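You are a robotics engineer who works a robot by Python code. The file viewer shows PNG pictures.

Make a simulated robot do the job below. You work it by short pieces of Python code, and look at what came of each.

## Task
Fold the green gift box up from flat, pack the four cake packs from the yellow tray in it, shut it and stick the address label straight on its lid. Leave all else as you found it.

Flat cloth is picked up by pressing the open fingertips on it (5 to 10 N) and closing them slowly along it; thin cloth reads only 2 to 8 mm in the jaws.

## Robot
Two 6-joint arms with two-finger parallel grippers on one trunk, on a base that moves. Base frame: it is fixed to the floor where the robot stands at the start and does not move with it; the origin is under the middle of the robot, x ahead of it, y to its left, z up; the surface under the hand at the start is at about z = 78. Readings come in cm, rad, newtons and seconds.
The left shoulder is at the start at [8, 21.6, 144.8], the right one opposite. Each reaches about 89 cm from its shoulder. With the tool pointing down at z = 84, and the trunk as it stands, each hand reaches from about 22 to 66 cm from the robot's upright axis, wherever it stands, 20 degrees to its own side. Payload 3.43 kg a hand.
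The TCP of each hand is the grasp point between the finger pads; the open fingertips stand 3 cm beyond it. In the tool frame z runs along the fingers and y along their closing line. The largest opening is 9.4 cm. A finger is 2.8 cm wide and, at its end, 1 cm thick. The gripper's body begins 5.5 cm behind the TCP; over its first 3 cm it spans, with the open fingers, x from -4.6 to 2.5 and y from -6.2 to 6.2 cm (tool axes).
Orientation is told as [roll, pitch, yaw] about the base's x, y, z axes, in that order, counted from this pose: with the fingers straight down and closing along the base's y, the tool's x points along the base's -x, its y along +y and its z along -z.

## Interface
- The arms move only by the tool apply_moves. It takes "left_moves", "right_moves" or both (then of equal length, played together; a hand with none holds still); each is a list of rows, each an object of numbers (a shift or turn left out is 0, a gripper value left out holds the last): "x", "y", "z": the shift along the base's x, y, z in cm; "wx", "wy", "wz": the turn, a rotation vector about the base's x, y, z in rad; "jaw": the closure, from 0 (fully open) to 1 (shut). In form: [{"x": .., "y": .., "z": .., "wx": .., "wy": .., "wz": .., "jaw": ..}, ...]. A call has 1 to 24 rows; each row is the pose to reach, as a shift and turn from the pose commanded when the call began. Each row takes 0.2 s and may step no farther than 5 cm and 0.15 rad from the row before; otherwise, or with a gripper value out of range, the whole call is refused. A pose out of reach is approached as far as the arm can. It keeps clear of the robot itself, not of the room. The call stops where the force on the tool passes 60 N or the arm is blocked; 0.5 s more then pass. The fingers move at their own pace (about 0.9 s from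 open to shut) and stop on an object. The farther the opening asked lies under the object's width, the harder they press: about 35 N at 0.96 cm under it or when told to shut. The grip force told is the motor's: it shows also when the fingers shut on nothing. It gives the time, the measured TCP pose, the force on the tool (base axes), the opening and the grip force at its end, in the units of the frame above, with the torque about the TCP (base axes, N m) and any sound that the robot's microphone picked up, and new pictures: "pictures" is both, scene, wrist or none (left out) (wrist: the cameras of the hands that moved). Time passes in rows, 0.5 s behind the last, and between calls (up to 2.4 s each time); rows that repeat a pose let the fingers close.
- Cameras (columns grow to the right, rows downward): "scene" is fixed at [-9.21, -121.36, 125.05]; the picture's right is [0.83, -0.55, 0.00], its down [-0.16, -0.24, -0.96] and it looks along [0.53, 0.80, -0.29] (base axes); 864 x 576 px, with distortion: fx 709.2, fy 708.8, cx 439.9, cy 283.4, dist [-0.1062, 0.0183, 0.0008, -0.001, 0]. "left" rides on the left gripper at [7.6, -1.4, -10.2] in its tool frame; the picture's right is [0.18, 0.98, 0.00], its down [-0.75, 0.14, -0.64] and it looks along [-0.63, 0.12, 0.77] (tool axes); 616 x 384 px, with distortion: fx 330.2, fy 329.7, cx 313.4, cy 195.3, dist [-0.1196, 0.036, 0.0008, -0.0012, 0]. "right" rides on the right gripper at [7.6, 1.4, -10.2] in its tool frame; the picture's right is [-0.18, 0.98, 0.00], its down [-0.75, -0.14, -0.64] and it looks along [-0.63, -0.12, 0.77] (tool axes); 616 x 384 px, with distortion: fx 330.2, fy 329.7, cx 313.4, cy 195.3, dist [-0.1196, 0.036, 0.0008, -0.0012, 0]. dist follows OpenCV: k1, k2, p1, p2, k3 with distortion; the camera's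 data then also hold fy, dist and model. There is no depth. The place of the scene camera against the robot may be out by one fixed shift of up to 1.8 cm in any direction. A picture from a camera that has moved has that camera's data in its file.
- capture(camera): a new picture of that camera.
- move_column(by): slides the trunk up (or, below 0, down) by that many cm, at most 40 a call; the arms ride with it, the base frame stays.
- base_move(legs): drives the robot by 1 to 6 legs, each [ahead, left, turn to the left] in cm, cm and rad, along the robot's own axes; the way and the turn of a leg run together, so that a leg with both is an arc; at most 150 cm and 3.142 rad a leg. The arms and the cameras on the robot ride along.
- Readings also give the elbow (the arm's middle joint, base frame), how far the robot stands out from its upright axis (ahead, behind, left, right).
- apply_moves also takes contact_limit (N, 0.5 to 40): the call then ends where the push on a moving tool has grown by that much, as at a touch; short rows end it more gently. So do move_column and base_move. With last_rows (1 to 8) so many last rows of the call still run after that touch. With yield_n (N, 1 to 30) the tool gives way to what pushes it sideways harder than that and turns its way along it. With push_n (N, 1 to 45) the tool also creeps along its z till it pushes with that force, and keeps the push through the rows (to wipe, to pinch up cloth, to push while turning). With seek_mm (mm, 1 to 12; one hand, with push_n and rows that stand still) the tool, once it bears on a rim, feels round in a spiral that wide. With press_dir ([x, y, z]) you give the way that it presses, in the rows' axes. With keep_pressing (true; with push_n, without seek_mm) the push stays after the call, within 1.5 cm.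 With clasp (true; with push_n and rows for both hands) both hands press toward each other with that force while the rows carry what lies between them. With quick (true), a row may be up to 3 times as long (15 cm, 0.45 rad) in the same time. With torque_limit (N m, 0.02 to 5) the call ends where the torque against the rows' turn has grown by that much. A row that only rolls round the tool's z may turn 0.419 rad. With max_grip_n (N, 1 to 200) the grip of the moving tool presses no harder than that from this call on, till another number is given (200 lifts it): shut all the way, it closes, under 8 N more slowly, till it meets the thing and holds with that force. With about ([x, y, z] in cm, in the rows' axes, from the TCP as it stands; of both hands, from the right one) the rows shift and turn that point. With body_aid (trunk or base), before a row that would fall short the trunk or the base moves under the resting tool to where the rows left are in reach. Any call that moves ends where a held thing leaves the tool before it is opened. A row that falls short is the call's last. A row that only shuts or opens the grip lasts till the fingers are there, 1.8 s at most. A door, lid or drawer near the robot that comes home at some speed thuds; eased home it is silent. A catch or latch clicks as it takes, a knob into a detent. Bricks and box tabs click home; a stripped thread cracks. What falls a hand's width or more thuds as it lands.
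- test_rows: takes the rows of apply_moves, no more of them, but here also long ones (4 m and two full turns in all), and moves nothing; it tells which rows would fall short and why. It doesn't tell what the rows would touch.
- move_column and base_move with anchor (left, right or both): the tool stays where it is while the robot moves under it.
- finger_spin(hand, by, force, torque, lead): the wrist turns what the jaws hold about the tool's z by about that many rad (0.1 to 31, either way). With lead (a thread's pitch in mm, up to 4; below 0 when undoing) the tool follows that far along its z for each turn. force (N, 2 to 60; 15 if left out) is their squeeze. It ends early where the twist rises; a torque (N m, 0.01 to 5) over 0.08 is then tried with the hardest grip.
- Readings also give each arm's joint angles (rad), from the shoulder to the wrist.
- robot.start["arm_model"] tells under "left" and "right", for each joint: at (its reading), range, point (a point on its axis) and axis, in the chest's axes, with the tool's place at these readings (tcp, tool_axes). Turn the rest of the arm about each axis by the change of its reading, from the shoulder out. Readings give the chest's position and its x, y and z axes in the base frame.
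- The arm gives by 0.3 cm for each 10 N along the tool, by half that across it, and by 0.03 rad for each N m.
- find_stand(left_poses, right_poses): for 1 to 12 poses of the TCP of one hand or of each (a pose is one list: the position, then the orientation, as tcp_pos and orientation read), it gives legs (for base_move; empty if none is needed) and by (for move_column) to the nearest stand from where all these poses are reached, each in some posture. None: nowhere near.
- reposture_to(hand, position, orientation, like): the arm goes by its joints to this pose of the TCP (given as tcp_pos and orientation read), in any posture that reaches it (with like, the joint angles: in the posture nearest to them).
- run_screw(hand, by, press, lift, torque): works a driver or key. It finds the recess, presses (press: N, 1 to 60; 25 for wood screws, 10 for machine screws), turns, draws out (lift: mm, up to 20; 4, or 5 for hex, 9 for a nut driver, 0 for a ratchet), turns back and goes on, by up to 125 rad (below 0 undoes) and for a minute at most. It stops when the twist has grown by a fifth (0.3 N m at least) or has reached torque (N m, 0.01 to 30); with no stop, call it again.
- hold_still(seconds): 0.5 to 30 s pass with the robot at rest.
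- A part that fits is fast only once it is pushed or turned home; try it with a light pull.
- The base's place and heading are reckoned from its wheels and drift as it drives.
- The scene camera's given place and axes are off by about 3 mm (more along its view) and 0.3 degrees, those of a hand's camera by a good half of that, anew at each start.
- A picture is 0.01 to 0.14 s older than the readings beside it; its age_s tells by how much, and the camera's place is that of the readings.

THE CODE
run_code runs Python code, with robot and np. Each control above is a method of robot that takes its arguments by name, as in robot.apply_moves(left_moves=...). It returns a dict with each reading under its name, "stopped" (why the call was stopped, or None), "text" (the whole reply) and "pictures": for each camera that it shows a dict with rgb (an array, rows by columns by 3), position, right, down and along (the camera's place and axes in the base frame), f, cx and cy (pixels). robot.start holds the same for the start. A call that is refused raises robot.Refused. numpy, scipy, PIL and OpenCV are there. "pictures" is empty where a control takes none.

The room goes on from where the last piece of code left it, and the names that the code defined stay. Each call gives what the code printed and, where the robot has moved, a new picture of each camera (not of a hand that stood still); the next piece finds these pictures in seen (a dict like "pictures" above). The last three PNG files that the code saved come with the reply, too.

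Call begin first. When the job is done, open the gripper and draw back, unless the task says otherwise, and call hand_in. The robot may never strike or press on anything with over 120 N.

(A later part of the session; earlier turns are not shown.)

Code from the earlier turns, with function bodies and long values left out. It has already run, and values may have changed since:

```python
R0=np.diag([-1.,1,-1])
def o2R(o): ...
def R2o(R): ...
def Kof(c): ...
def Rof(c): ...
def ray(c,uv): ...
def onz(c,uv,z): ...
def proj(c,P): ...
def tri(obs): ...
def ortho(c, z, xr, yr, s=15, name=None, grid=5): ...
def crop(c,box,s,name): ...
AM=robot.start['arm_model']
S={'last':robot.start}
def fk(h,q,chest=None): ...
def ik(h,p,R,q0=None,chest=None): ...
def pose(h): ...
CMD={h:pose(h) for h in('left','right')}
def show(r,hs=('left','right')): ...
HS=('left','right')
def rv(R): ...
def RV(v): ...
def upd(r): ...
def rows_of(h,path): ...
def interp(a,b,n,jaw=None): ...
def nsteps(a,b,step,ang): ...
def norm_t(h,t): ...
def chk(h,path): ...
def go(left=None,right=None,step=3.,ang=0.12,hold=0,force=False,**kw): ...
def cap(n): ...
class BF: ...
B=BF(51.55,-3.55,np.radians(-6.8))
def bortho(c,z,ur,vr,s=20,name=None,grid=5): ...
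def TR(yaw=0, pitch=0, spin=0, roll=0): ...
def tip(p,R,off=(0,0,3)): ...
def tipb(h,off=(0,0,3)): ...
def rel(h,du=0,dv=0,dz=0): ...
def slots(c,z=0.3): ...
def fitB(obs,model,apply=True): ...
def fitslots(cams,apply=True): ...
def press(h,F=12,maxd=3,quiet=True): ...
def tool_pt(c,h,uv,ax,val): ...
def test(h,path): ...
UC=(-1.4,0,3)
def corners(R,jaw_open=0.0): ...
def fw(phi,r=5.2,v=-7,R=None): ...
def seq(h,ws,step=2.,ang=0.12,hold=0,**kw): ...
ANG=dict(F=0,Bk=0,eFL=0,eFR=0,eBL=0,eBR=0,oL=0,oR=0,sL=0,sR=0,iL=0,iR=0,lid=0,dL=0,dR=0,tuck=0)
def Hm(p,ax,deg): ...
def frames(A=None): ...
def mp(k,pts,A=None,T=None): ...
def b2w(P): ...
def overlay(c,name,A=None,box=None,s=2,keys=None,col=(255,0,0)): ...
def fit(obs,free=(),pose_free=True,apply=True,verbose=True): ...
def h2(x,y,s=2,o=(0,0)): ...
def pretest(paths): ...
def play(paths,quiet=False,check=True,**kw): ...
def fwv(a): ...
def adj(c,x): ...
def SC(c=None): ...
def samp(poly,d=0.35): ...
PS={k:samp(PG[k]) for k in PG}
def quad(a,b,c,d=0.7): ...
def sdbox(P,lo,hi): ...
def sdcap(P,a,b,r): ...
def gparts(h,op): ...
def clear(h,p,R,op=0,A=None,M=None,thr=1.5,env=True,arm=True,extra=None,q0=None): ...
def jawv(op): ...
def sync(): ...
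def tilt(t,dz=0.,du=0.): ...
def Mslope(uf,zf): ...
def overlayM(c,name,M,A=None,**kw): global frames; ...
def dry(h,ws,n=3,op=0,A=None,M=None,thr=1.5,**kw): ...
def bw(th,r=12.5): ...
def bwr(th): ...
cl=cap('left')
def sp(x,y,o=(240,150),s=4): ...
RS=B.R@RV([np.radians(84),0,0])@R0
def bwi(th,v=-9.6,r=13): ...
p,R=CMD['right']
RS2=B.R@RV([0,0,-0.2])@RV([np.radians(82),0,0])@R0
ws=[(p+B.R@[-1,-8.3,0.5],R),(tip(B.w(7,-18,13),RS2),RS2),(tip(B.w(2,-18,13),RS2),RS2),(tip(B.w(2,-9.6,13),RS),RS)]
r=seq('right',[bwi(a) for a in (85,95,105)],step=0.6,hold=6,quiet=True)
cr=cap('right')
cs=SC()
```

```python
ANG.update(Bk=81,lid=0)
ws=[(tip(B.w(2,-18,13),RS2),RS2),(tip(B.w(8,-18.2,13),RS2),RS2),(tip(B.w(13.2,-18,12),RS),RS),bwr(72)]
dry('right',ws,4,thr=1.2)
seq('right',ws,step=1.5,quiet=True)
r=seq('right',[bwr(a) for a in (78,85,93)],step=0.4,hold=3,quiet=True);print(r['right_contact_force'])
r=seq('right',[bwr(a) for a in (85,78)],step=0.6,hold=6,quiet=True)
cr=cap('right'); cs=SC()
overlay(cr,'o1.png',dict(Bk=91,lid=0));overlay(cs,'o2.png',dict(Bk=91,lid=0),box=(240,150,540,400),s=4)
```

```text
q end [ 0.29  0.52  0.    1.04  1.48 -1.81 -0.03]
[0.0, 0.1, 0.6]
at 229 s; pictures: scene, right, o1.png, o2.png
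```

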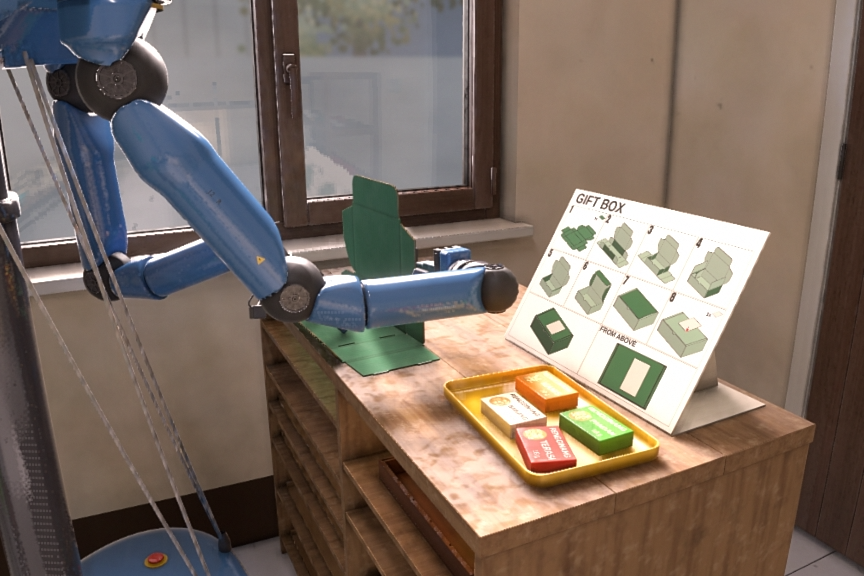

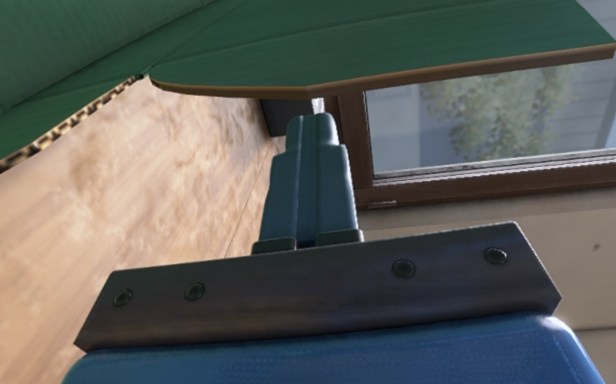

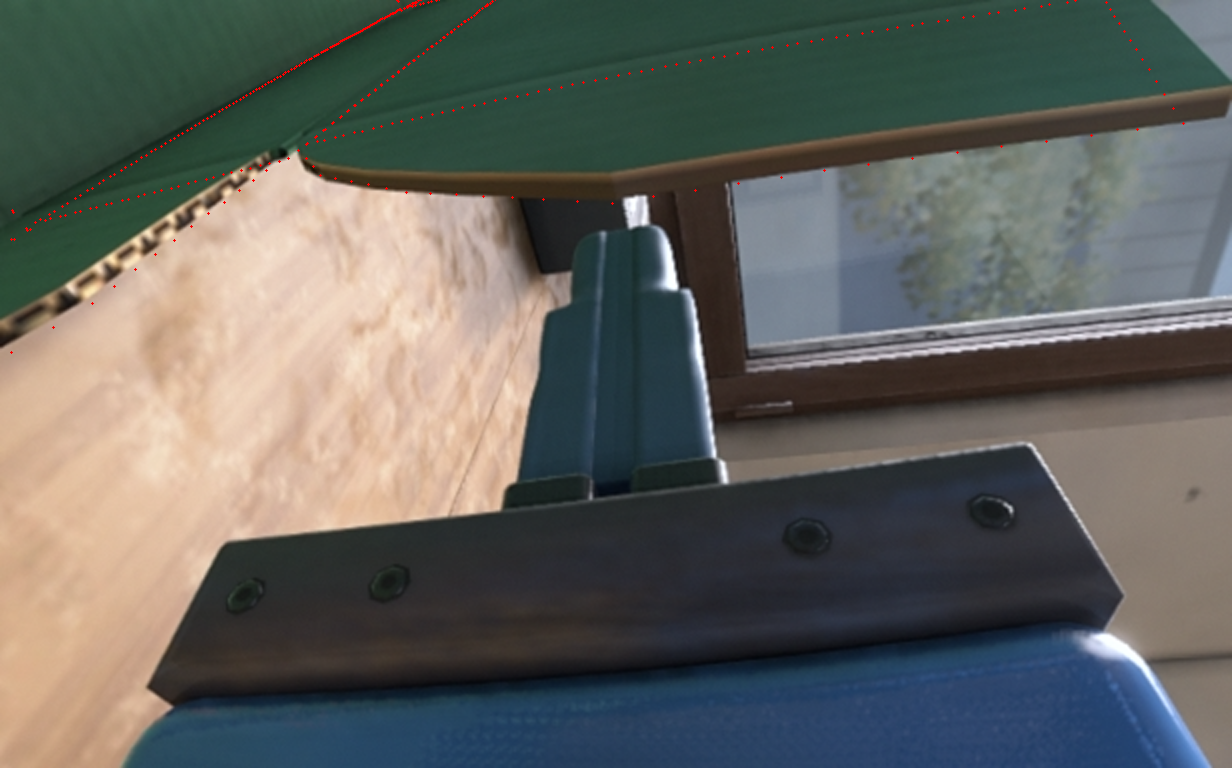

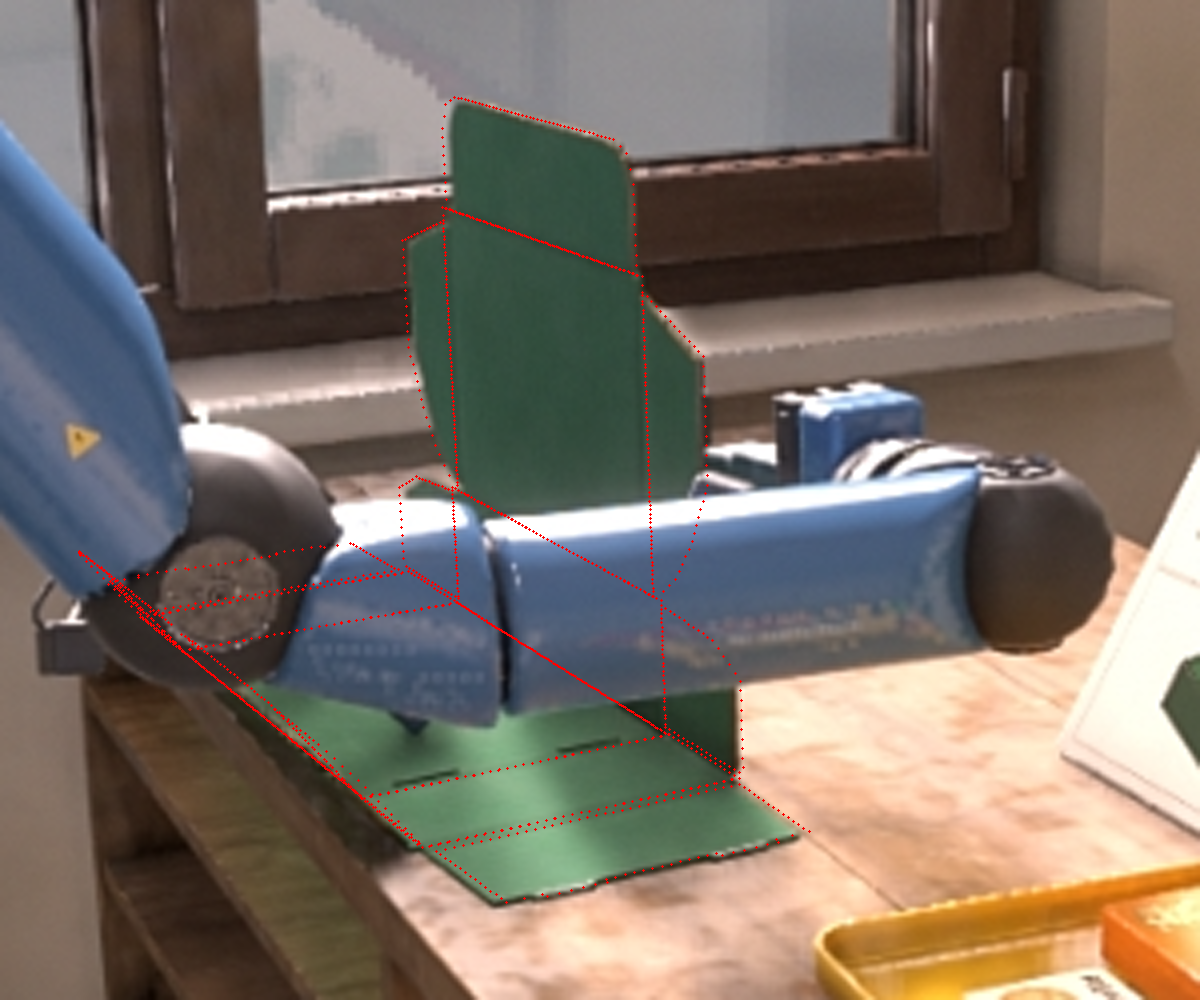

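```python
ANG.update(Bk=91,lid=0)
p,R=CMD['right']
Rm=B.R@RV([0,0,-0.1])@RV([0,-0.5,0])@RV([0.7,0,0])@R0; R5=TR(pitch=-0.62)
ws=[(p+B.R@[0,-9,0.5],RS2),(tip(B.w(7,-24,11),Rm),Rm),(tip(B.w(-2,-27,10),R5),R5)]
dry('right',ws,4,thr=1.5)
seq('right',ws,step=2,quiet=True)
Rl=TR(pitch=-0.55)
go(left=(rel('left',dz=1.5),),quiet=True)
ws=[(tip(B.w(1,2,4),Rl),Rl)]
dry('left',ws,4,op=9.4)
seq('left',ws,quiet=True)
r=upd(robot.move_column(by=20,anchor='both')); show(r); print(r['chest position']); sync()
R=TR()
go(left=(tip(B.w(1,4,4),R),R),right=(tip(B.w(-6,-24,11),TR(pitch=-0.1)),TR(pitch=-0.1)),quiet=True)
cl,cr=cap('left'),cap('right')
fitslots([cl,cr],apply=False)
overlay(cr,'o1.png');overlay(cl,'o2.png')
```

```text
q end [ 0.33 -0.17  0.    2.48  0.17 -1.71 -0.22]
q end [-0.67  0.07  0.    2.04 -0.31 -1.65  0.53]
t 238.3 stopped: None
  left [46.3  -1.07 84.54] o [0.002, -0.549, -0.046] F [-0.1  0.1  0.5] M [-0.02 -0.01 -0.01] op 9.39 g 0.1 q [-0.67  0.01  0.    1.47 -0.36 -1.06  0.74]
  right [ 42.03 -29.85  90.43] o [0.001, -0.618, -0.045] F [ 1.4 -0.2 -0.1] M [-0.02  0.01  0.01] op 0.0 g 27.3 q [ 0.34 -0.34  0.    1.96  0.2  -1.04 -0.34]
[-0.01, -0.11, 144.72]
[[-4.07, 11.19], [3.59, -11.49], [-4.44, -11.35], [3.66, -11.52]]
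shift [-0.21 -0.17] rot deg -1.01 res 0.05
B in B0 [-4.85  0.1 ] 4.3
at 240 s; pictures: scene, right, left, o1.png, o2.png
```

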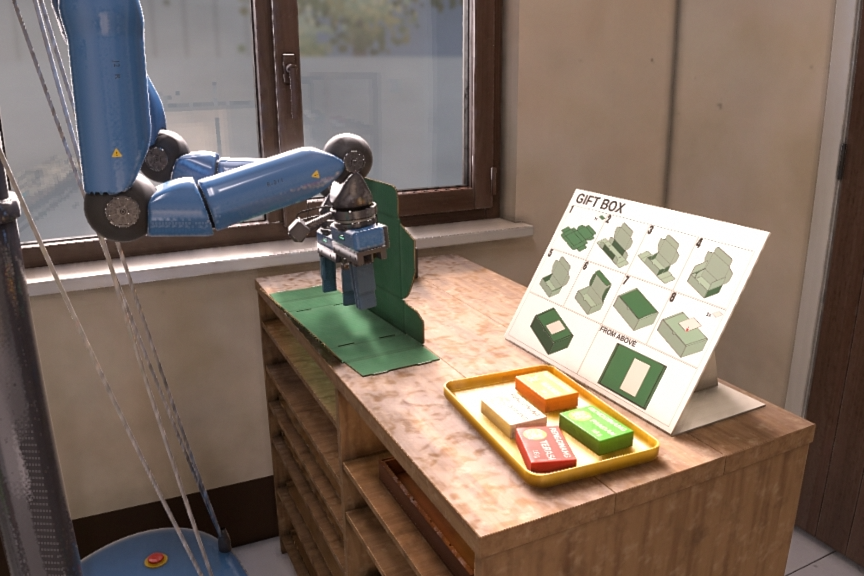

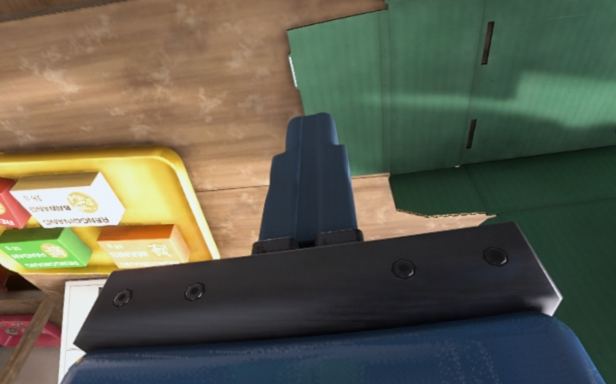

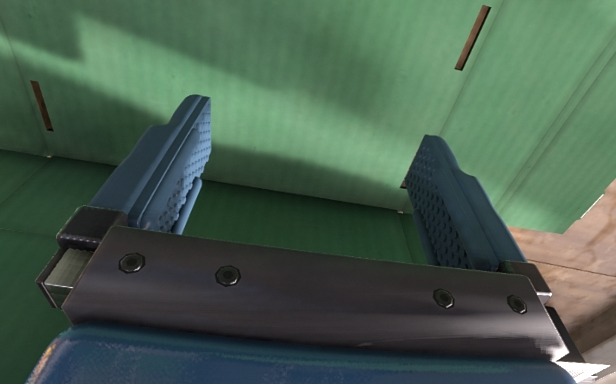

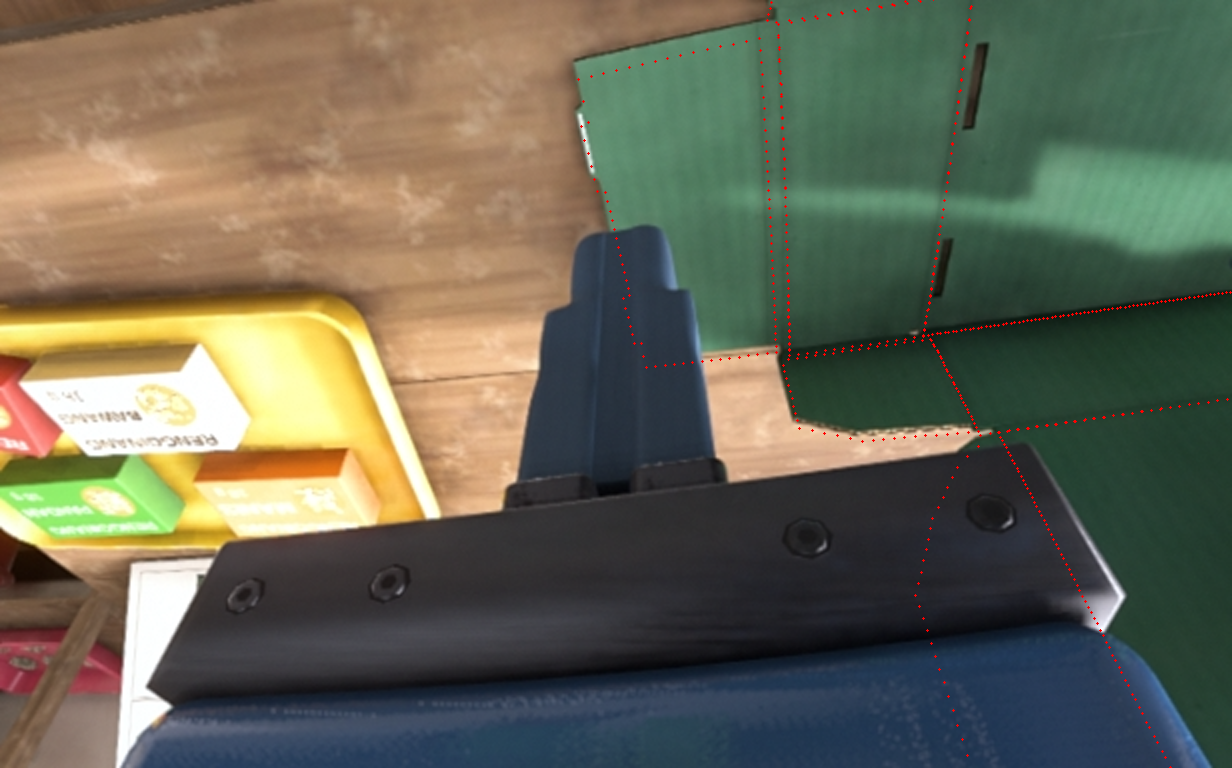

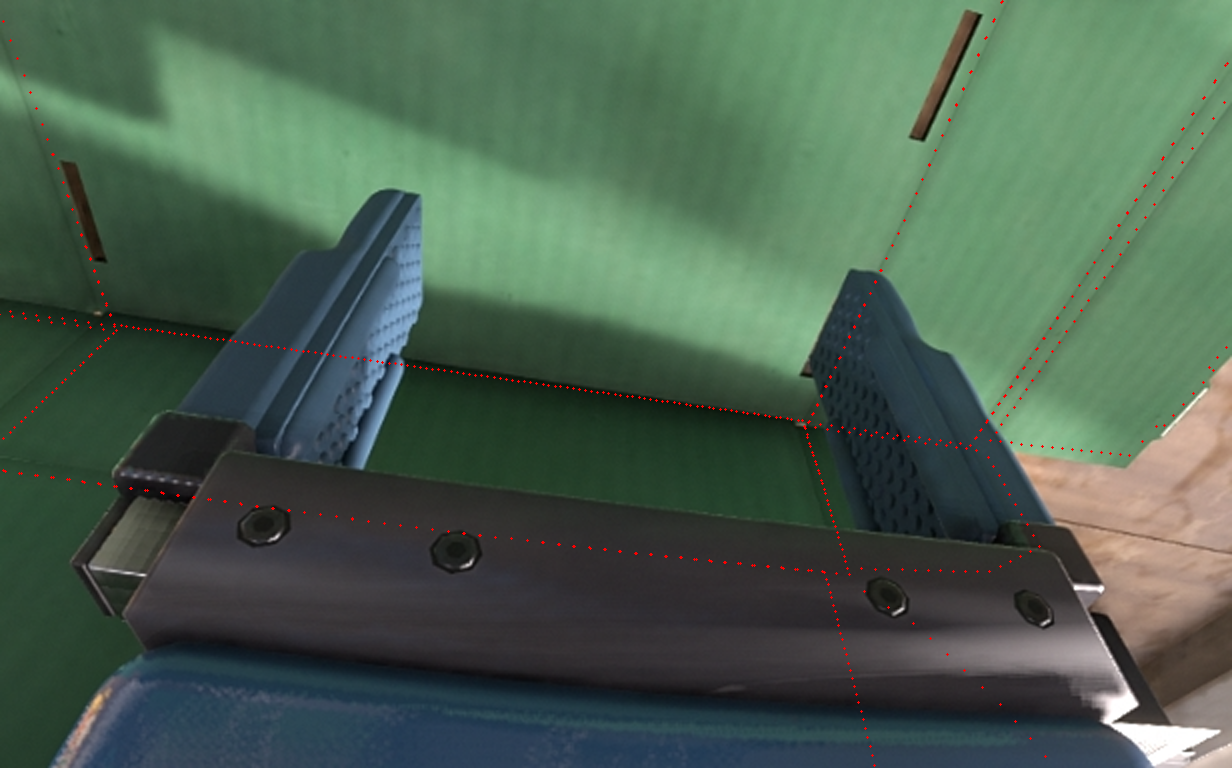

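```python
fitslots([cl,cr])
R=TR()
go(left=(tip(B.w(1.7,4,1.0),R),R),quiet=True)
press('left',26)
RF=TR(pitch=-0.45); RG=TR(pitch=-0.64)
def fwv(a):
    R=TR(pitch=np.interp(a,[70,125],[-0.42,-0.64]))
    return fw(a,5.2,np.interp(a,[45,80],[-8.5,-6.5]),R)
ws=[(tip(B.w(-14.2,-9,8),RF,UC),RF),fw(30,6.6,-9,RF),fwv(42)]
dry('right',ws,4,thr=1.0)
print(clear('right',*fwv(134),0,dict(F=134)),clear('left',*pose('left'),9.4,dict(F=136)))
pretest({'right':ws+[fwv(a) for a in range(50,136,7)]})
```

```text
[[-4.07, 11.19], [3.59, -11.49], [-4.44, -11.35], [3.66, -11.52]]
shift [-0.21 -0.17] rot deg -1.01 res 0.05
B in B0 [-5.05 -0.09] 3.29
touch left [1.67 4.17 0.18]
F [-6.7, 2.7, 20.3]
    [-12.79  -8.5    3.01] {'F': (0.56, 'tip-')}
q end [-0.62 -0.42  0.    1.87 -0.29 -1.14  0.76]
{'F': (0.04, 'tip-')} {'bot': (0.08, 'tip+'), 'lid': (1.07, 'bump'), 'tuck': (0.72, 'fore'), 'table': (0.15, 'tip+')}
at 243 s; pictures: scene, left
```

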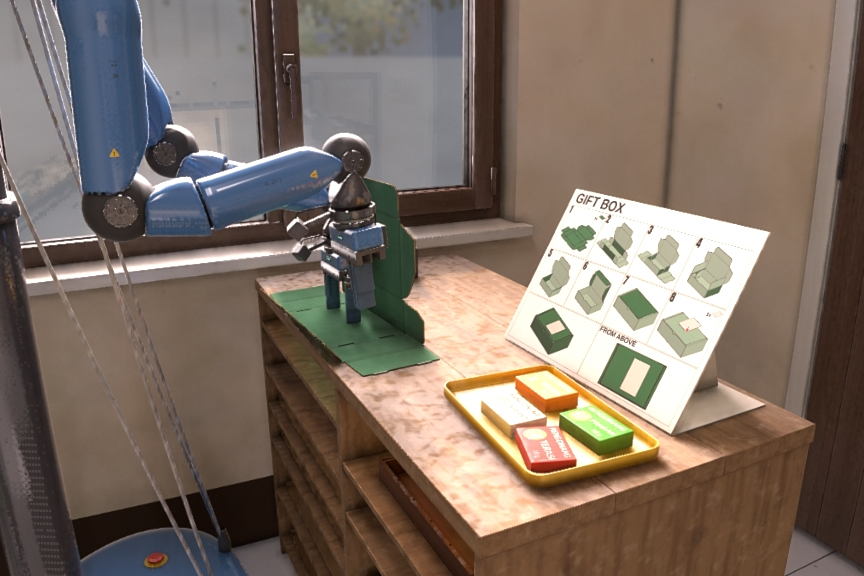

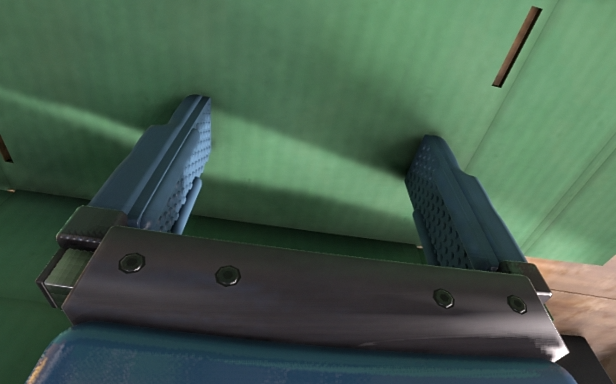

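```python
seq('right',ws,quiet=True)
for a0,a1 in((42,90),(90,115),(115,134)):
    r=seq('right',[fwv(a) for a in np.linspace(a0,a1,6)[1:]],step=0.6,hold=3,quiet=True)
    print(a1,r['stopped'],r['right_contact_force'],r['left_contact_force'],tipb('right',UC))
RL=TR(pitch=-0.1)
seq('right',[fwv(120),fwv(100),fwv(80),fwv(68),(tip(B.w(-10.5,-8,10),RF,UC),RF),(tip(B.w(-7,-20,11),RL,UC),RL)],quiet=True)
cl,cr=cap('left'),cap('right')
fitslots([cl,cr])
overlay(cr,'o1.png',dict(F=90))
```

```text
90 None [-2.6, -0.2, -0.2] [-3.4, 1.6, 17.4] [-8.02 -6.63  5.52]
115 None [-3.0, 0.6, 2.2] [-4.0, 1.4, 18.1] [-5.96 -6.43  5.1 ]
134 None [-3.6, -1.3, 3.3] [-1.9, 1.8, 17.3] [-4.32 -6.46  4.28]
[[-3.93, 11.36], [4.18, -11.38]]
shift [ 0.13 -0.01] rot deg -0.13 res 0.12
B in B0 [-4.92 -0.09] 3.16
at 256 s; pictures: scene, right, o1.png
```

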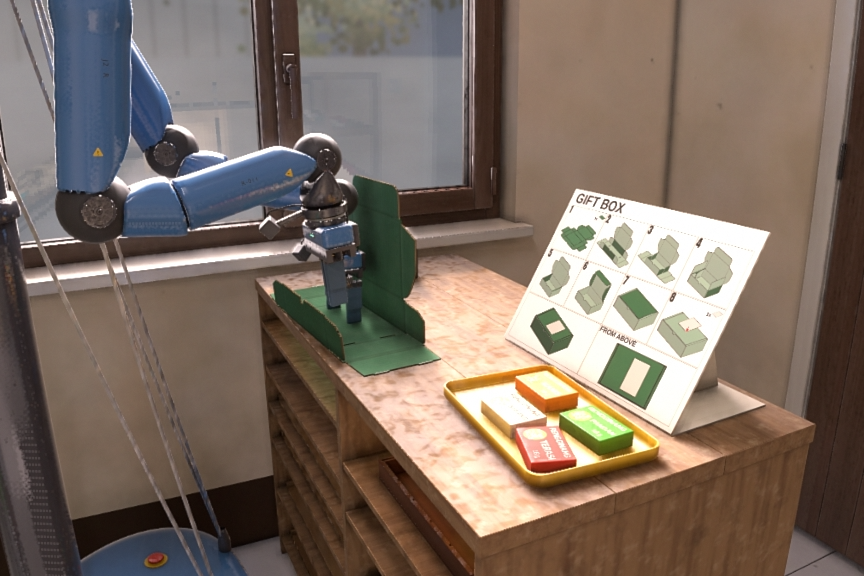

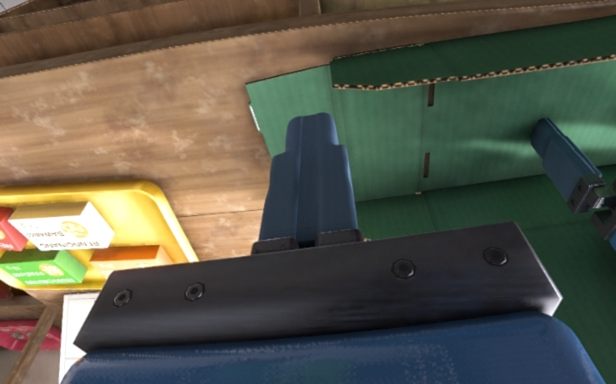

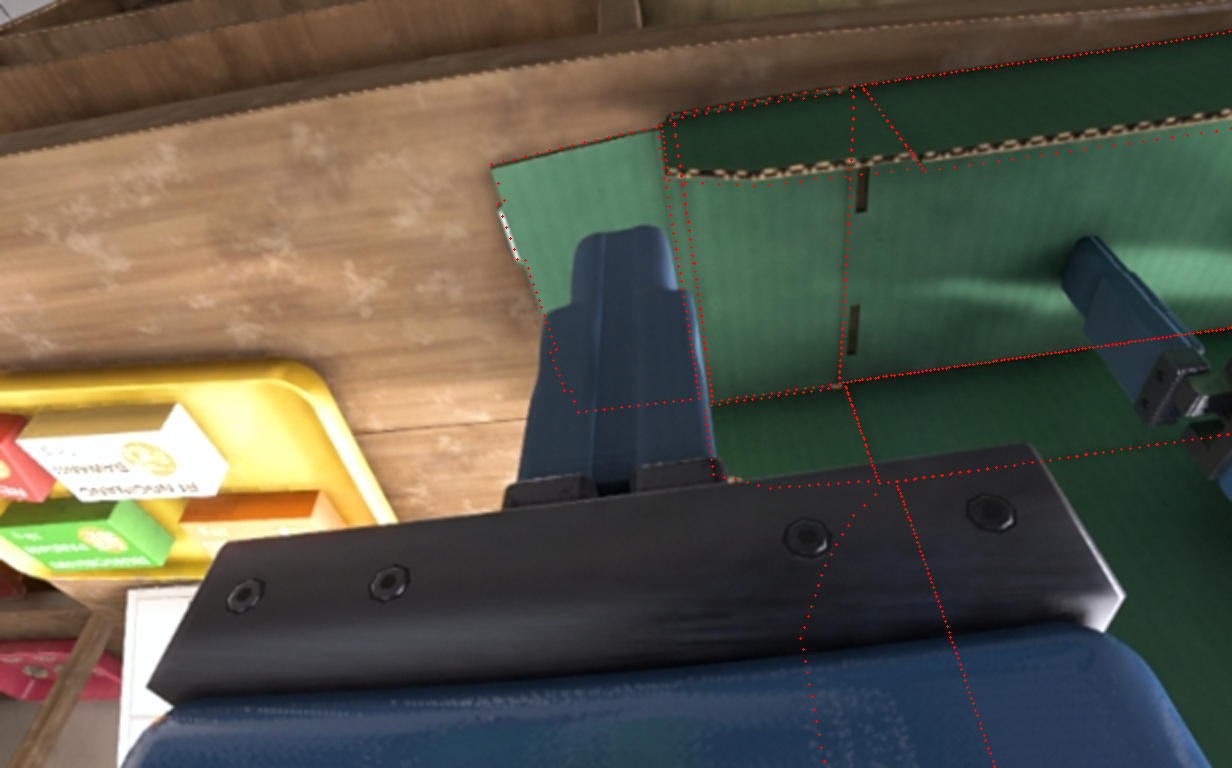

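```python
ANG['F']=88
seq('right',[(tip(B.w(-10.5,-8,10),RF,UC),RF),fwv(70)],quiet=True)
r=seq('right',[fwv(a) for a in np.linspace(70,138,10)[1:]],step=0.6,hold=3,quiet=True)
print(r['right_contact_force'],r['left_contact_force'],tipb('right',UC))
seq('right',[fwv(120),fwv(100),fwv(80),fwv(70),(tip(B.w(-10.5,-8,10),RF,UC),RF),(tip(B.w(-7,-20,11),RL,UC),RL)],quiet=True)
cl,cr=cap('left'),cap('right')
fitslots([cl,cr],apply=False)
overlay(cr,'o1.png',dict(F=90),box=(200,0,616,260),s=3)
```

```text
[-3.7, 0.1, 5.5] [-2.4, 1.5, 16.9] [-3.91 -6.33  3.92]
[[-4.07, 11.34], [4.37, -11.15]]
shift [0.15 0.1 ] rot deg 0.79 res 0.06
B in B0 [-4.92 -0.09] 3.16
at 266 s; pictures: scene, o1.png
```

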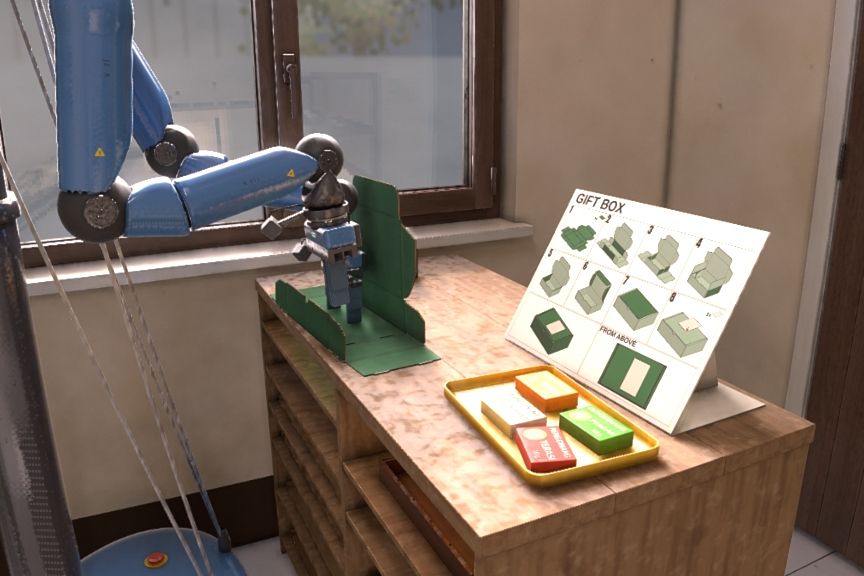

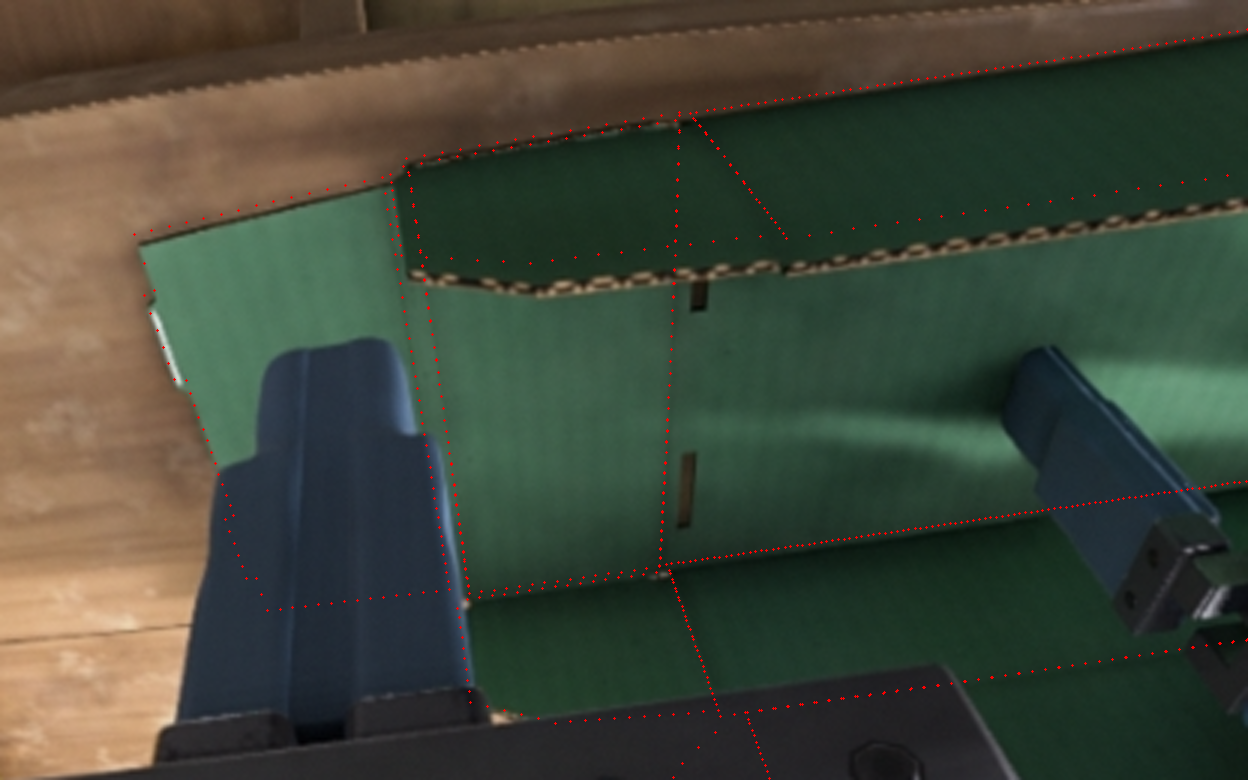

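```python
fitslots([cl,cr]); ANG['F']=93
def gsd(h,P,p,R,op=0,parts=('tip+','tip-','fin+','fin-')):
    Q=(P-p)@R; G=gparts(h,op)
    return min(sdbox(Q,*G[n]).min() for n in parts)
def pusher(h,k,A,pt,R,side=-1,gap=0.35,off=(0,0,3),op=0,keys=None):
    T=frames(A); c=b2w(mp(k,[pt],T=T))[0]; n=B.R@T[k][:3,2]*side
    P=np.concatenate([b2w(mp(kk,PS[kk],T=T)) for kk in (keys or [k])])
    d=8.0
    for i in range(60):
        s=gsd(h,P,tip(c+n*d,R,off),R,op)-gap
        if s<0.01: break
        d-=max(s*0.9,0.01)
        if d<-3: raise RuntimeError('no contact')
    return (tip(c+n*d,R,off),R)
def earB(h,phi,r=5.6):
    s=1 if h=='left' else -1; k='eB'+('L' if s>0 else 'R')
    R=TR(roll=-s*np.radians(np.interp(phi,[20,90,135],[42,30,22])))
    return pusher(h,k,{k:phi},(7.65+1.75,s*(11.6+r)),R)
def earF(h,phi,r=5.4):
    s=1 if h=='left' else -1; k='eF'+('L' if s>0 else 'R')
    R=TR(roll=-s*np.radians(np.interp(phi,[20,90,135],[0,6,10])),pitch=np.interp(phi,[0,70],[-0.1,0]))
    return pusher(h,k,{k:phi},(-7.65-1.2,s*(11.6+r)),R)
for phi in(-10,0,20,45,70,90,110,135):
    w=earB('right',phi); print(phi,B.b(w[0]+w[1]@[0,0,3]),clear('right',*w,0,dict(eBR=phi),thr=1.3))
for phi in(-10,0,20,45,70,90,110,135):
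    w=earF('right',phi); print(phi,B.b(w[0]+w[1]@[0,0,3]),clear('right',*w,0,dict(eFR=phi,eBR=90),thr=1.3))
```

```text
[[-4.07, 11.34], [4.37, -11.15]]
shift [0.15 0.1 ] rot deg 0.79 res 0.06
B in B0 [-4.78  0.01] 3.95
-10 [ 10.66 -16.75   1.88] {'eBR': (0.36, 'fin-'), 'table': (1.22, 'tip-'), 'IK': 0.5}
0 [  9.39 -17.2    1.86] {'eBR': (0.36, 'fin+'), 'oR': (1.15, 'tip-'), 'table': (1.2, 'tip-')}
20 [  7.49 -17.51   1.82] {'eBR': (0.36, 'tip+'), 'oR': (1.08, 'tip-'), 'sR': (1.09, 'tip-'), 'table': (1.17, 'tip-')}
45 [  4.97 -16.87   1.78] {'eBR': (0.35, 'tip+'), 'oR': (1.09, 'tip-'), 'dR': (1.15, 'body'), 'table': (1.21, 'tip-')}
70 [  2.91 -15.02   1.74] {'eBR': (0.36, 'tip+'), 'oR': (1.12, 'tip-'), 'table': (1.21, 'tip-')}
90 [  2.02 -12.79   1.73] {'eBR': (0.35, 'tip+'), 'oR': (1.16, 'tip-'), 'dR': (0.79, 'bump'), 'table': (1.27, 'tip-')}
110 [  1.8  -11.21   1.72] {'bot': (1.23, 'tip-'), 'eBR': (0.35, 'tip+'), 'oR': (1.2, 'tip-'), 'dR': (0.97, 'bump'), 'table': (1.28, 'tip-')}
135 [ 2.26 -9.04  1.73] {'bot': (1.29, 'tip-'), 'lid': (0.54, 'bump'), 'eBR': (0.35, 'tip+'), 'dR': (0.5, 'bump')}
-10 [-10.38 -16.59   1.42] {'eFR': (0.36, 'tip-')}
0 [ -9.32 -17.     1.36] {'eFR': (0.36, 'tip+'), 'table': (1.28, 'tip-')}
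20 [ -7.59 -17.35   1.27] {'eFR': (0.35, 'tip+'), 'oR': (1.19, 'tip+'), 'sR': (1.21, 'tip-'), 'table': (1.18, 'tip+')}
45 [ -5.34 -16.98   1.16] {'eFR': (0.36, 'fin+'), 'oR': (1.0, 'tip-'), 'sR': (1.08, 'tip-'), 'table': (1.11, 'tip-')}
70 [ -3.22 -15.38   1.04] {'eFR': (0.36, 'fin+'), 'oR': (0.9, 'tip-'), 'table': (0.99, 'tip-')}
90 [ -2.19 -13.22   0.99] {'bot': (1.09, 'tip+'), 'eFR': (0.36, 'fin+'), 'eBR': (1.14, 'fin+'), 'oR': (0.81, 'tip-'), 'table': (0.92, 'tip-')}
110 [ -1.85 -11.61   0.97] {'bot': (0.86, 'tip-'), 'eFR': (0.35, 'fin+'), 'eBR': (0.71, 'fin+'), 'oR': (0.78, 'tip-'), 'table': (0.84, 'tip-')}
135 [-2.22 -9.34  0.99] {'bot': (0.75, 'tip-'), 'eFR': (0.35, 'fin+'), 'eBR': (1.09, 'fin-'), 'table': (0.87, 'tip-')}
at 266 s; pictures: none, as the robot has not moved
```

```python
w0=earB('right',-6); 
wa=(w0[0]-w0[1][:,2]*6,w0[1]); Rm=TR(roll=0.6,pitch=-0.1)
ws=[(tip(B.w(3,-24,9.5),Rm),Rm),(tip(B.w(9.5,-22.5,8.5),w0[1]),w0[1]),wa,w0]
dry('right',ws,4,thr=1.2)
seq('right',ws,quiet=True)
for a in((0,10,20),(30,45)):
    r=seq('right',[earB('right',x) for x in a],step=0.4,hold=3,quiet=True); print(a,r['right_contact_force'],tipb('right'))
cr=cap('right'); overlay(cr,'o1.png',dict(eBR=45))
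```

```text
[ 10.15 -18.97   4.1 ] {'eBR': (1.17, 'tip+')}
    [ 10.15 -17.97   2.98] {'eBR': (1.14, 'tip-')}
    [ 10.15 -16.96   1.87] {'eBR': (1.11, 'fin-'), 'IK': 0.2}
q end [ 0.3   0.71  0.    0.22  0.75 -1.24 -0.61]
Traceback (most recent call last):
  File "code57", line 8, in <module>
    r=seq('right',[earB('right',x) for x in a],step=0.4,hold=3,quiet=True); print(a,r['right_contact_force'],tipb('right'))
  File "code18", line 9, in seq
    if e>0.3: raise RuntimeError('unreachable %s %.2f'%(h,e))
              ^^^^^^^^^^^^^^^^^^^^^^^^^^^^^^^^^^^^^^^^^^^^^^^
RuntimeError: unreachable right 0.80
at 270 s; pictures: scene, right
```

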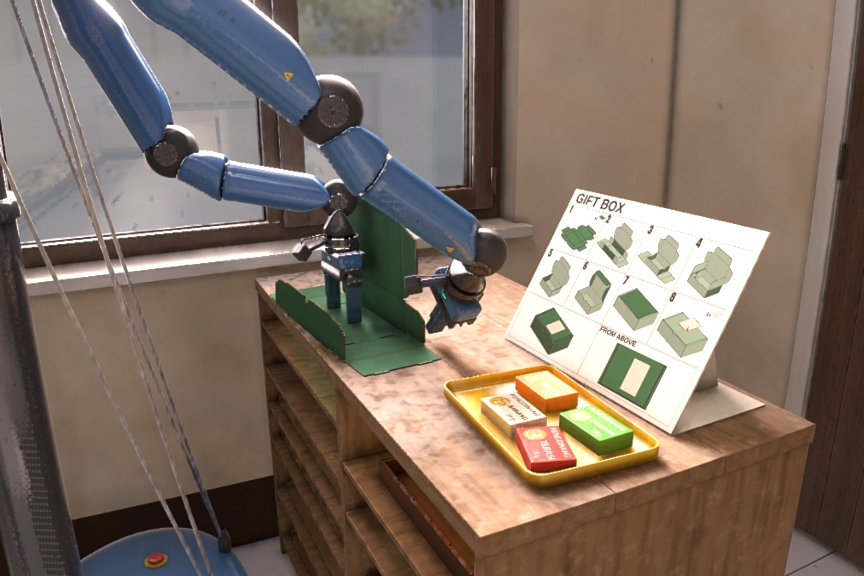

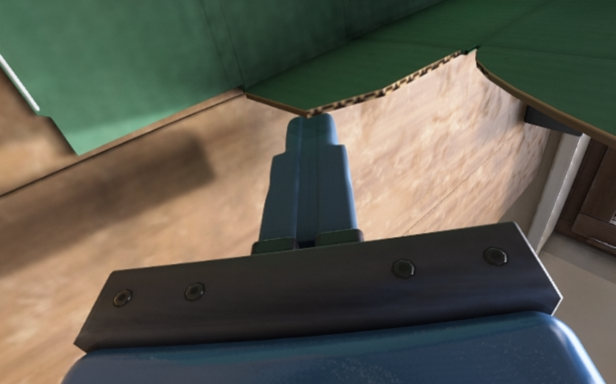

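```python
show(S['last']); print(S['last']['chest position'])
saveL=CMD['left']
r=upd(robot.move_column(by=-5,anchor='both')); show(r); print(r['chest position']); print(tipb('left'),tipb('right'))
```

```text
t 270.1 stopped: None
  left [48.74  0.99 81.3 ] o [0.0, 0.0, -0.059] F [-3.4  1.5 18.5] M [0.06 0.1  0.07] op 9.39 g 0.1 q [-0.47  0.34  0.    1.03  0.   -1.37  0.41]
  right [ 56.05 -22.53  82.47] o [0.733, 0.001, -0.053] F [0.2 0.4 0.1] M [0.03 0.01 0.01] op 0.0 g 27.6 q [ 0.3   0.72  0.    0.2   0.75 -1.25 -0.61]
  >> right joints allow a turn about the tool's z of: [3.665, -2.443]
[-0.33, 0.0, 144.56]
t 271.1 stopped: None
  left [48.74  0.99 81.3 ] o [0.0, 0.0, -0.059] F [-2.9  1.6 17.3] M [0.04 0.11 0.02] op 9.39 g 0.1 q [-0.47  0.33  0.    1.06  0.   -1.4   0.41]
  right [ 56.18 -22.45  82.38] o [0.733, 0.002, -0.053] F [-1.3  0.   1.1] M [ 0.01  0.03 -0.05] op 0.0 g 27.3 q [ 0.3   0.8   0.    0.04  0.77 -1.19 -0.67]
  >> right hand out of reach, approached as far as the arm can: row 1
[-0.2, 0.13, 144.03]
[1.59 4.06 0.2 ] [ 10.19 -16.97   2.05]
at 271 s; pictures: scene
```

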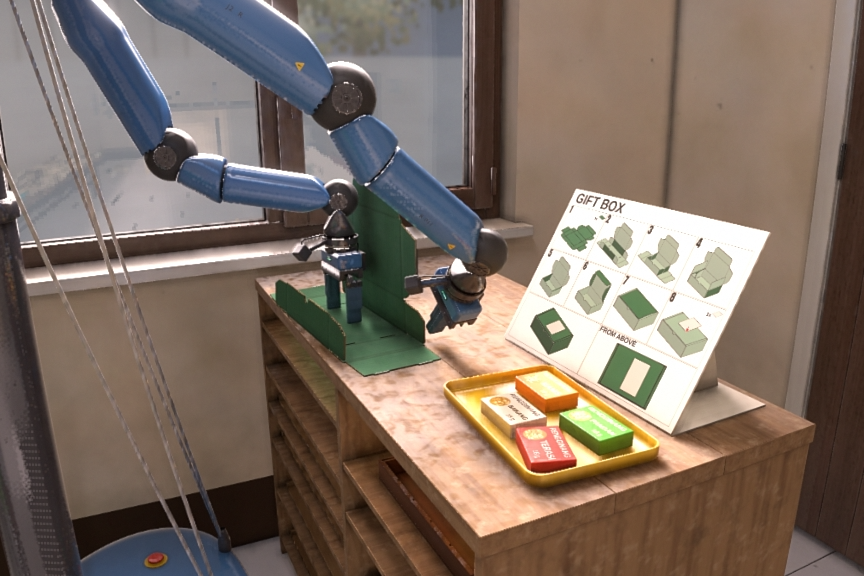

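```python
CMD['right']=pose('right'); p,R=CMD['right']
tgt=(p-R[:,2]*6+[0,0,1.0],R)
test('right',[tgt])
q0=np.array(S['last']['right_joint angles'])
q1,e=ik('right',*tgt,q0=q0+[0,-0.2,0,0.6,0,0,0]); print(q1,e)
for t in np.linspace(0,1,7):
    pp,RR,_=fk('right',q0+(q1-q0)*t); print(B.b(pp+RR@[0,0,3]),clear('right',pp,RR,0,arm=False,thr=1.2))
```

```text
right hand would fall short: row 1 (row 1: joint 3 at its end (1 is at the shoulder); short by 6.4 cm and 0.0 rad; another posture of the arm reaches the last pose; with body_aid the robot looks for a place from which the rows are in reach)
[ 0.38  0.52  0.    0.8   0.69 -1.6  -0.4 ] 1.3032649147845297e-13
[ 10.25 -17.03   2.18] {}
[ 10.88 -17.65   2.78] {}
[ 11.25 -18.3    3.51] {}
[ 11.35 -18.96   4.36] {}
[ 11.21 -19.64   5.31] {}
[ 10.82 -20.32   6.37] {}
[ 10.18 -20.98   7.51] {}
at 271 s; pictures: scene
```

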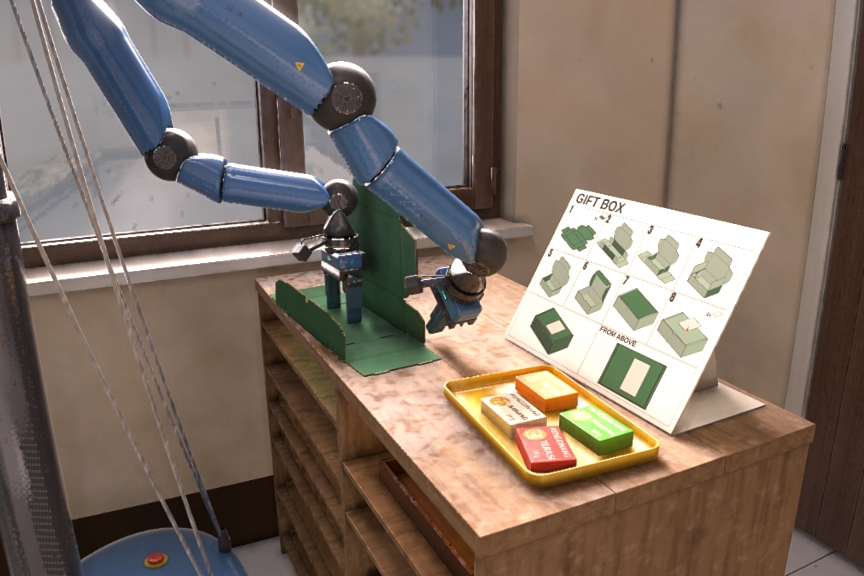

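```python
r=upd(robot.reposture_to(hand='right',position=tgt[0].tolist(),orientation=R2o(tgt[1]).tolist(),like=q1.tolist())); show(r)
CMD['right']=pose('right')
r=upd(robot.move_column(by=-6,anchor='both')); show(r); print(r['chest position']); print(tipb('left'),tipb('right'))
CMD['right']=pose('right')
for h in HS: AM[h]['range'][3][0]=0.42
```

```text
t 273.0 stopped: None
  left [48.74  0.99 81.3 ] o [0.0, 0.001, -0.06] F [-2.8  3.3 19. ] M [0.03 0.11 0.03] op 9.39 g 0.0 q [-0.47  0.33  0.    1.06  0.   -1.4   0.41]
  right [ 55.95 -26.33  87.7 ] o [0.733, -0.005, -0.053] F [ 0.2  0.1 -0.4] M [0.01 0.01 0.01] op 0.0 g 26.9 q [ 0.37  0.51  0.    0.81  0.69 -1.59 -0.4 ]
t 274.5 stopped: None
  left [48.75  0.99 81.31] o [0.0, 0.001, -0.06] F [-1.6  2.2 17.1] M [0.05 0.08 0.05] op 9.39 g 0.1 q [-0.47  0.29  0.    1.31  0.   -1.6   0.41]
  right [ 56.   -26.33  87.71] o [0.735, -0.003, -0.052] F [-0.2 -0.7 -0.2] M [ 0.    0.   -0.03] op 0.0 g 27.7 q [ 0.37  0.46  0.    1.1   0.71 -1.77 -0.26]
[-0.21, -0.01, 138.2]
[1.59 4.06 0.21] [ 10.21 -20.85   7.38]
at 275 s; pictures: scene, right
```

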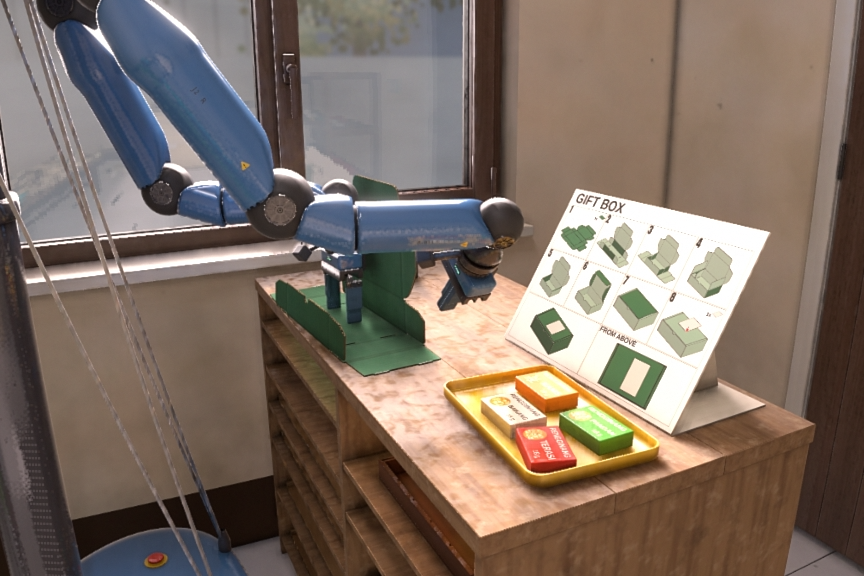

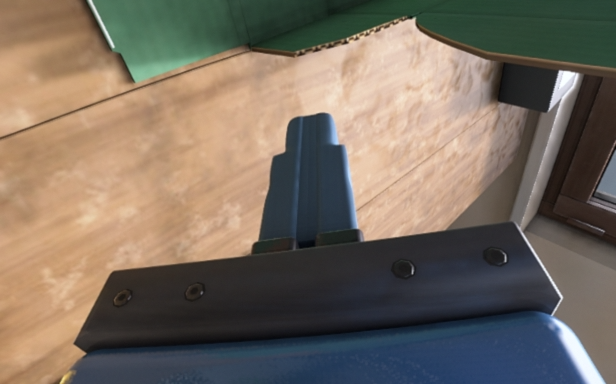

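```python
seq('right',[w0],step=1.2,quiet=True)
for a in((0,10,20),(30,45)):
    r=seq('right',[earB('right',x) for x in a],step=0.4,hold=3,quiet=True); print(a,r['right_contact_force'],tipb('right'))
cr=cap('right'); overlay(cr,'o1.png',dict(eBR=45))
```

```text
(0, 10, 20) [1.4, -0.2, 0.2] [  7.45 -17.59   1.96]
(30, 45) [2.3, -1.2, 2.5] [  4.91 -17.02   1.97]
at 282 s; pictures: scene, right, o1.png
```

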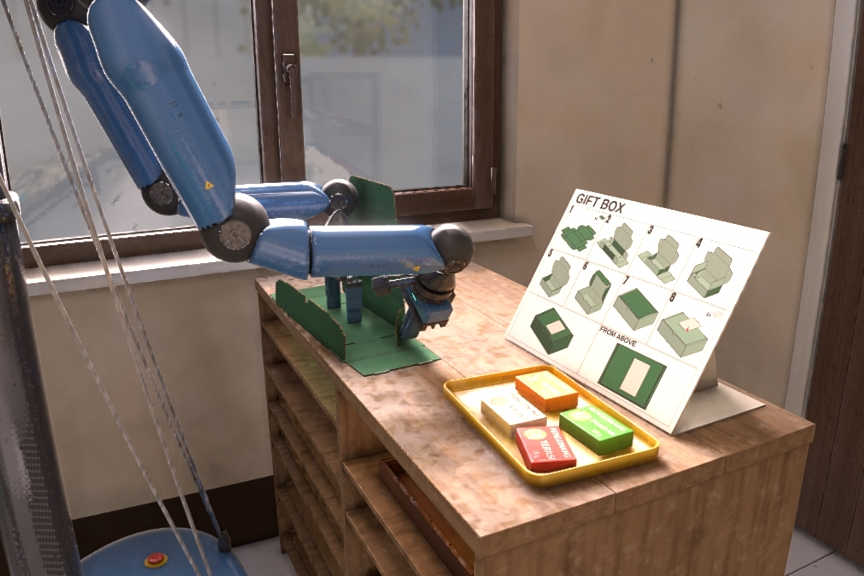

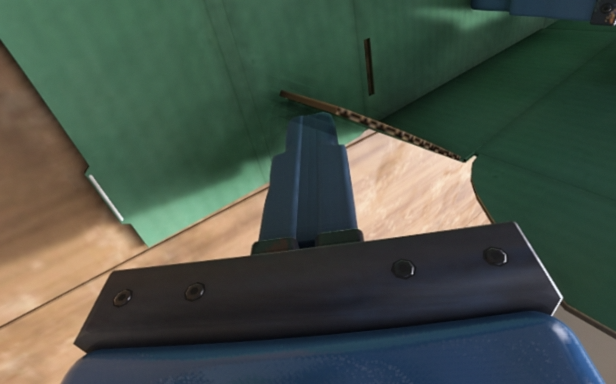

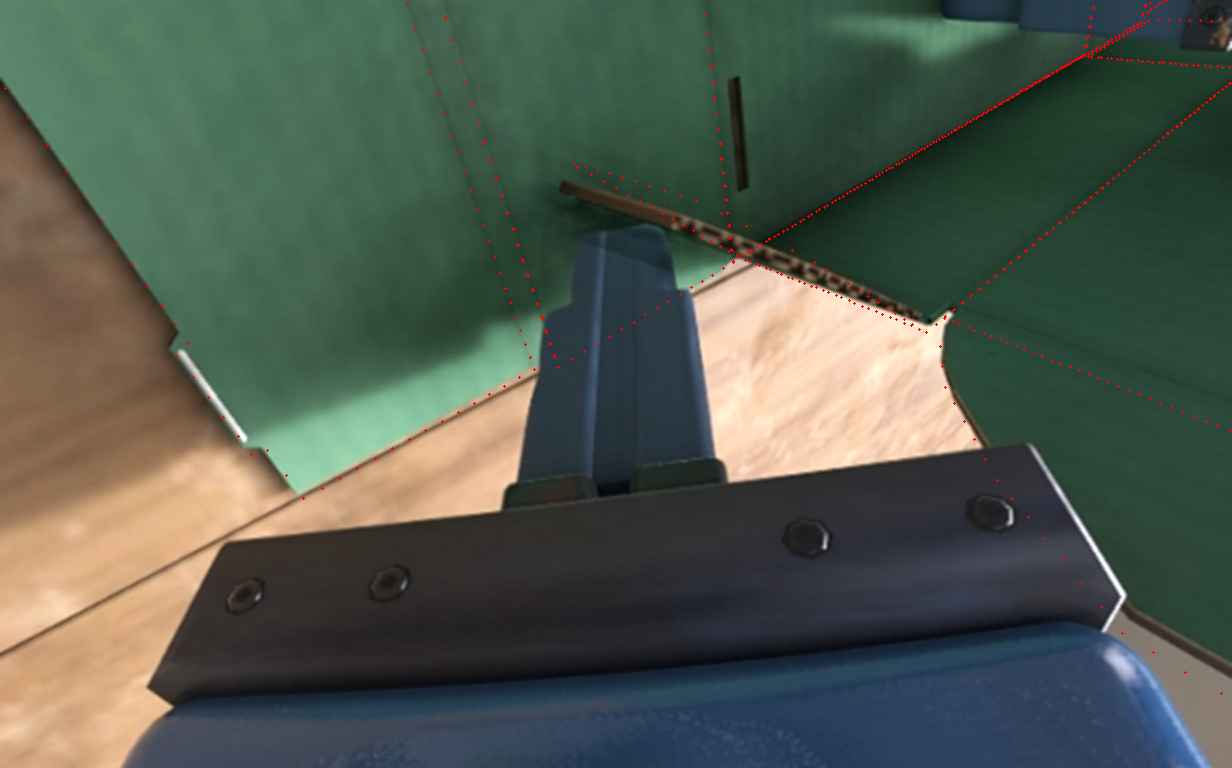

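```python
for a in((55,65,75,85),(95,105,115),(125,135)):
    r=seq('right',[earB('right',x) for x in a],step=0.4,hold=3,quiet=True); print(a,r['right_contact_force'],tipb('right'))
overlay(cap('right'),'o2.png',dict(eBR=131))
seq('right',[earB('right',x) for x in (120,105,90,75,62)],step=0.6,hold=5,quiet=True)
cr=cap('right'); overlay(cr,'o1.png',dict(eBR=88))
```

```text
(55, 65, 75, 85) [0.2, -1.9, -0.2] [  2.14 -13.69   1.92]
(95, 105, 115) [0.1, -1.3, 0.0] [  1.72 -10.94   1.73]
(125, 135) [-0.3, -1.8, 0.4] [ 2.23 -9.11  1.81]
at 294 s; pictures: scene, right, o2.png, o1.png
```

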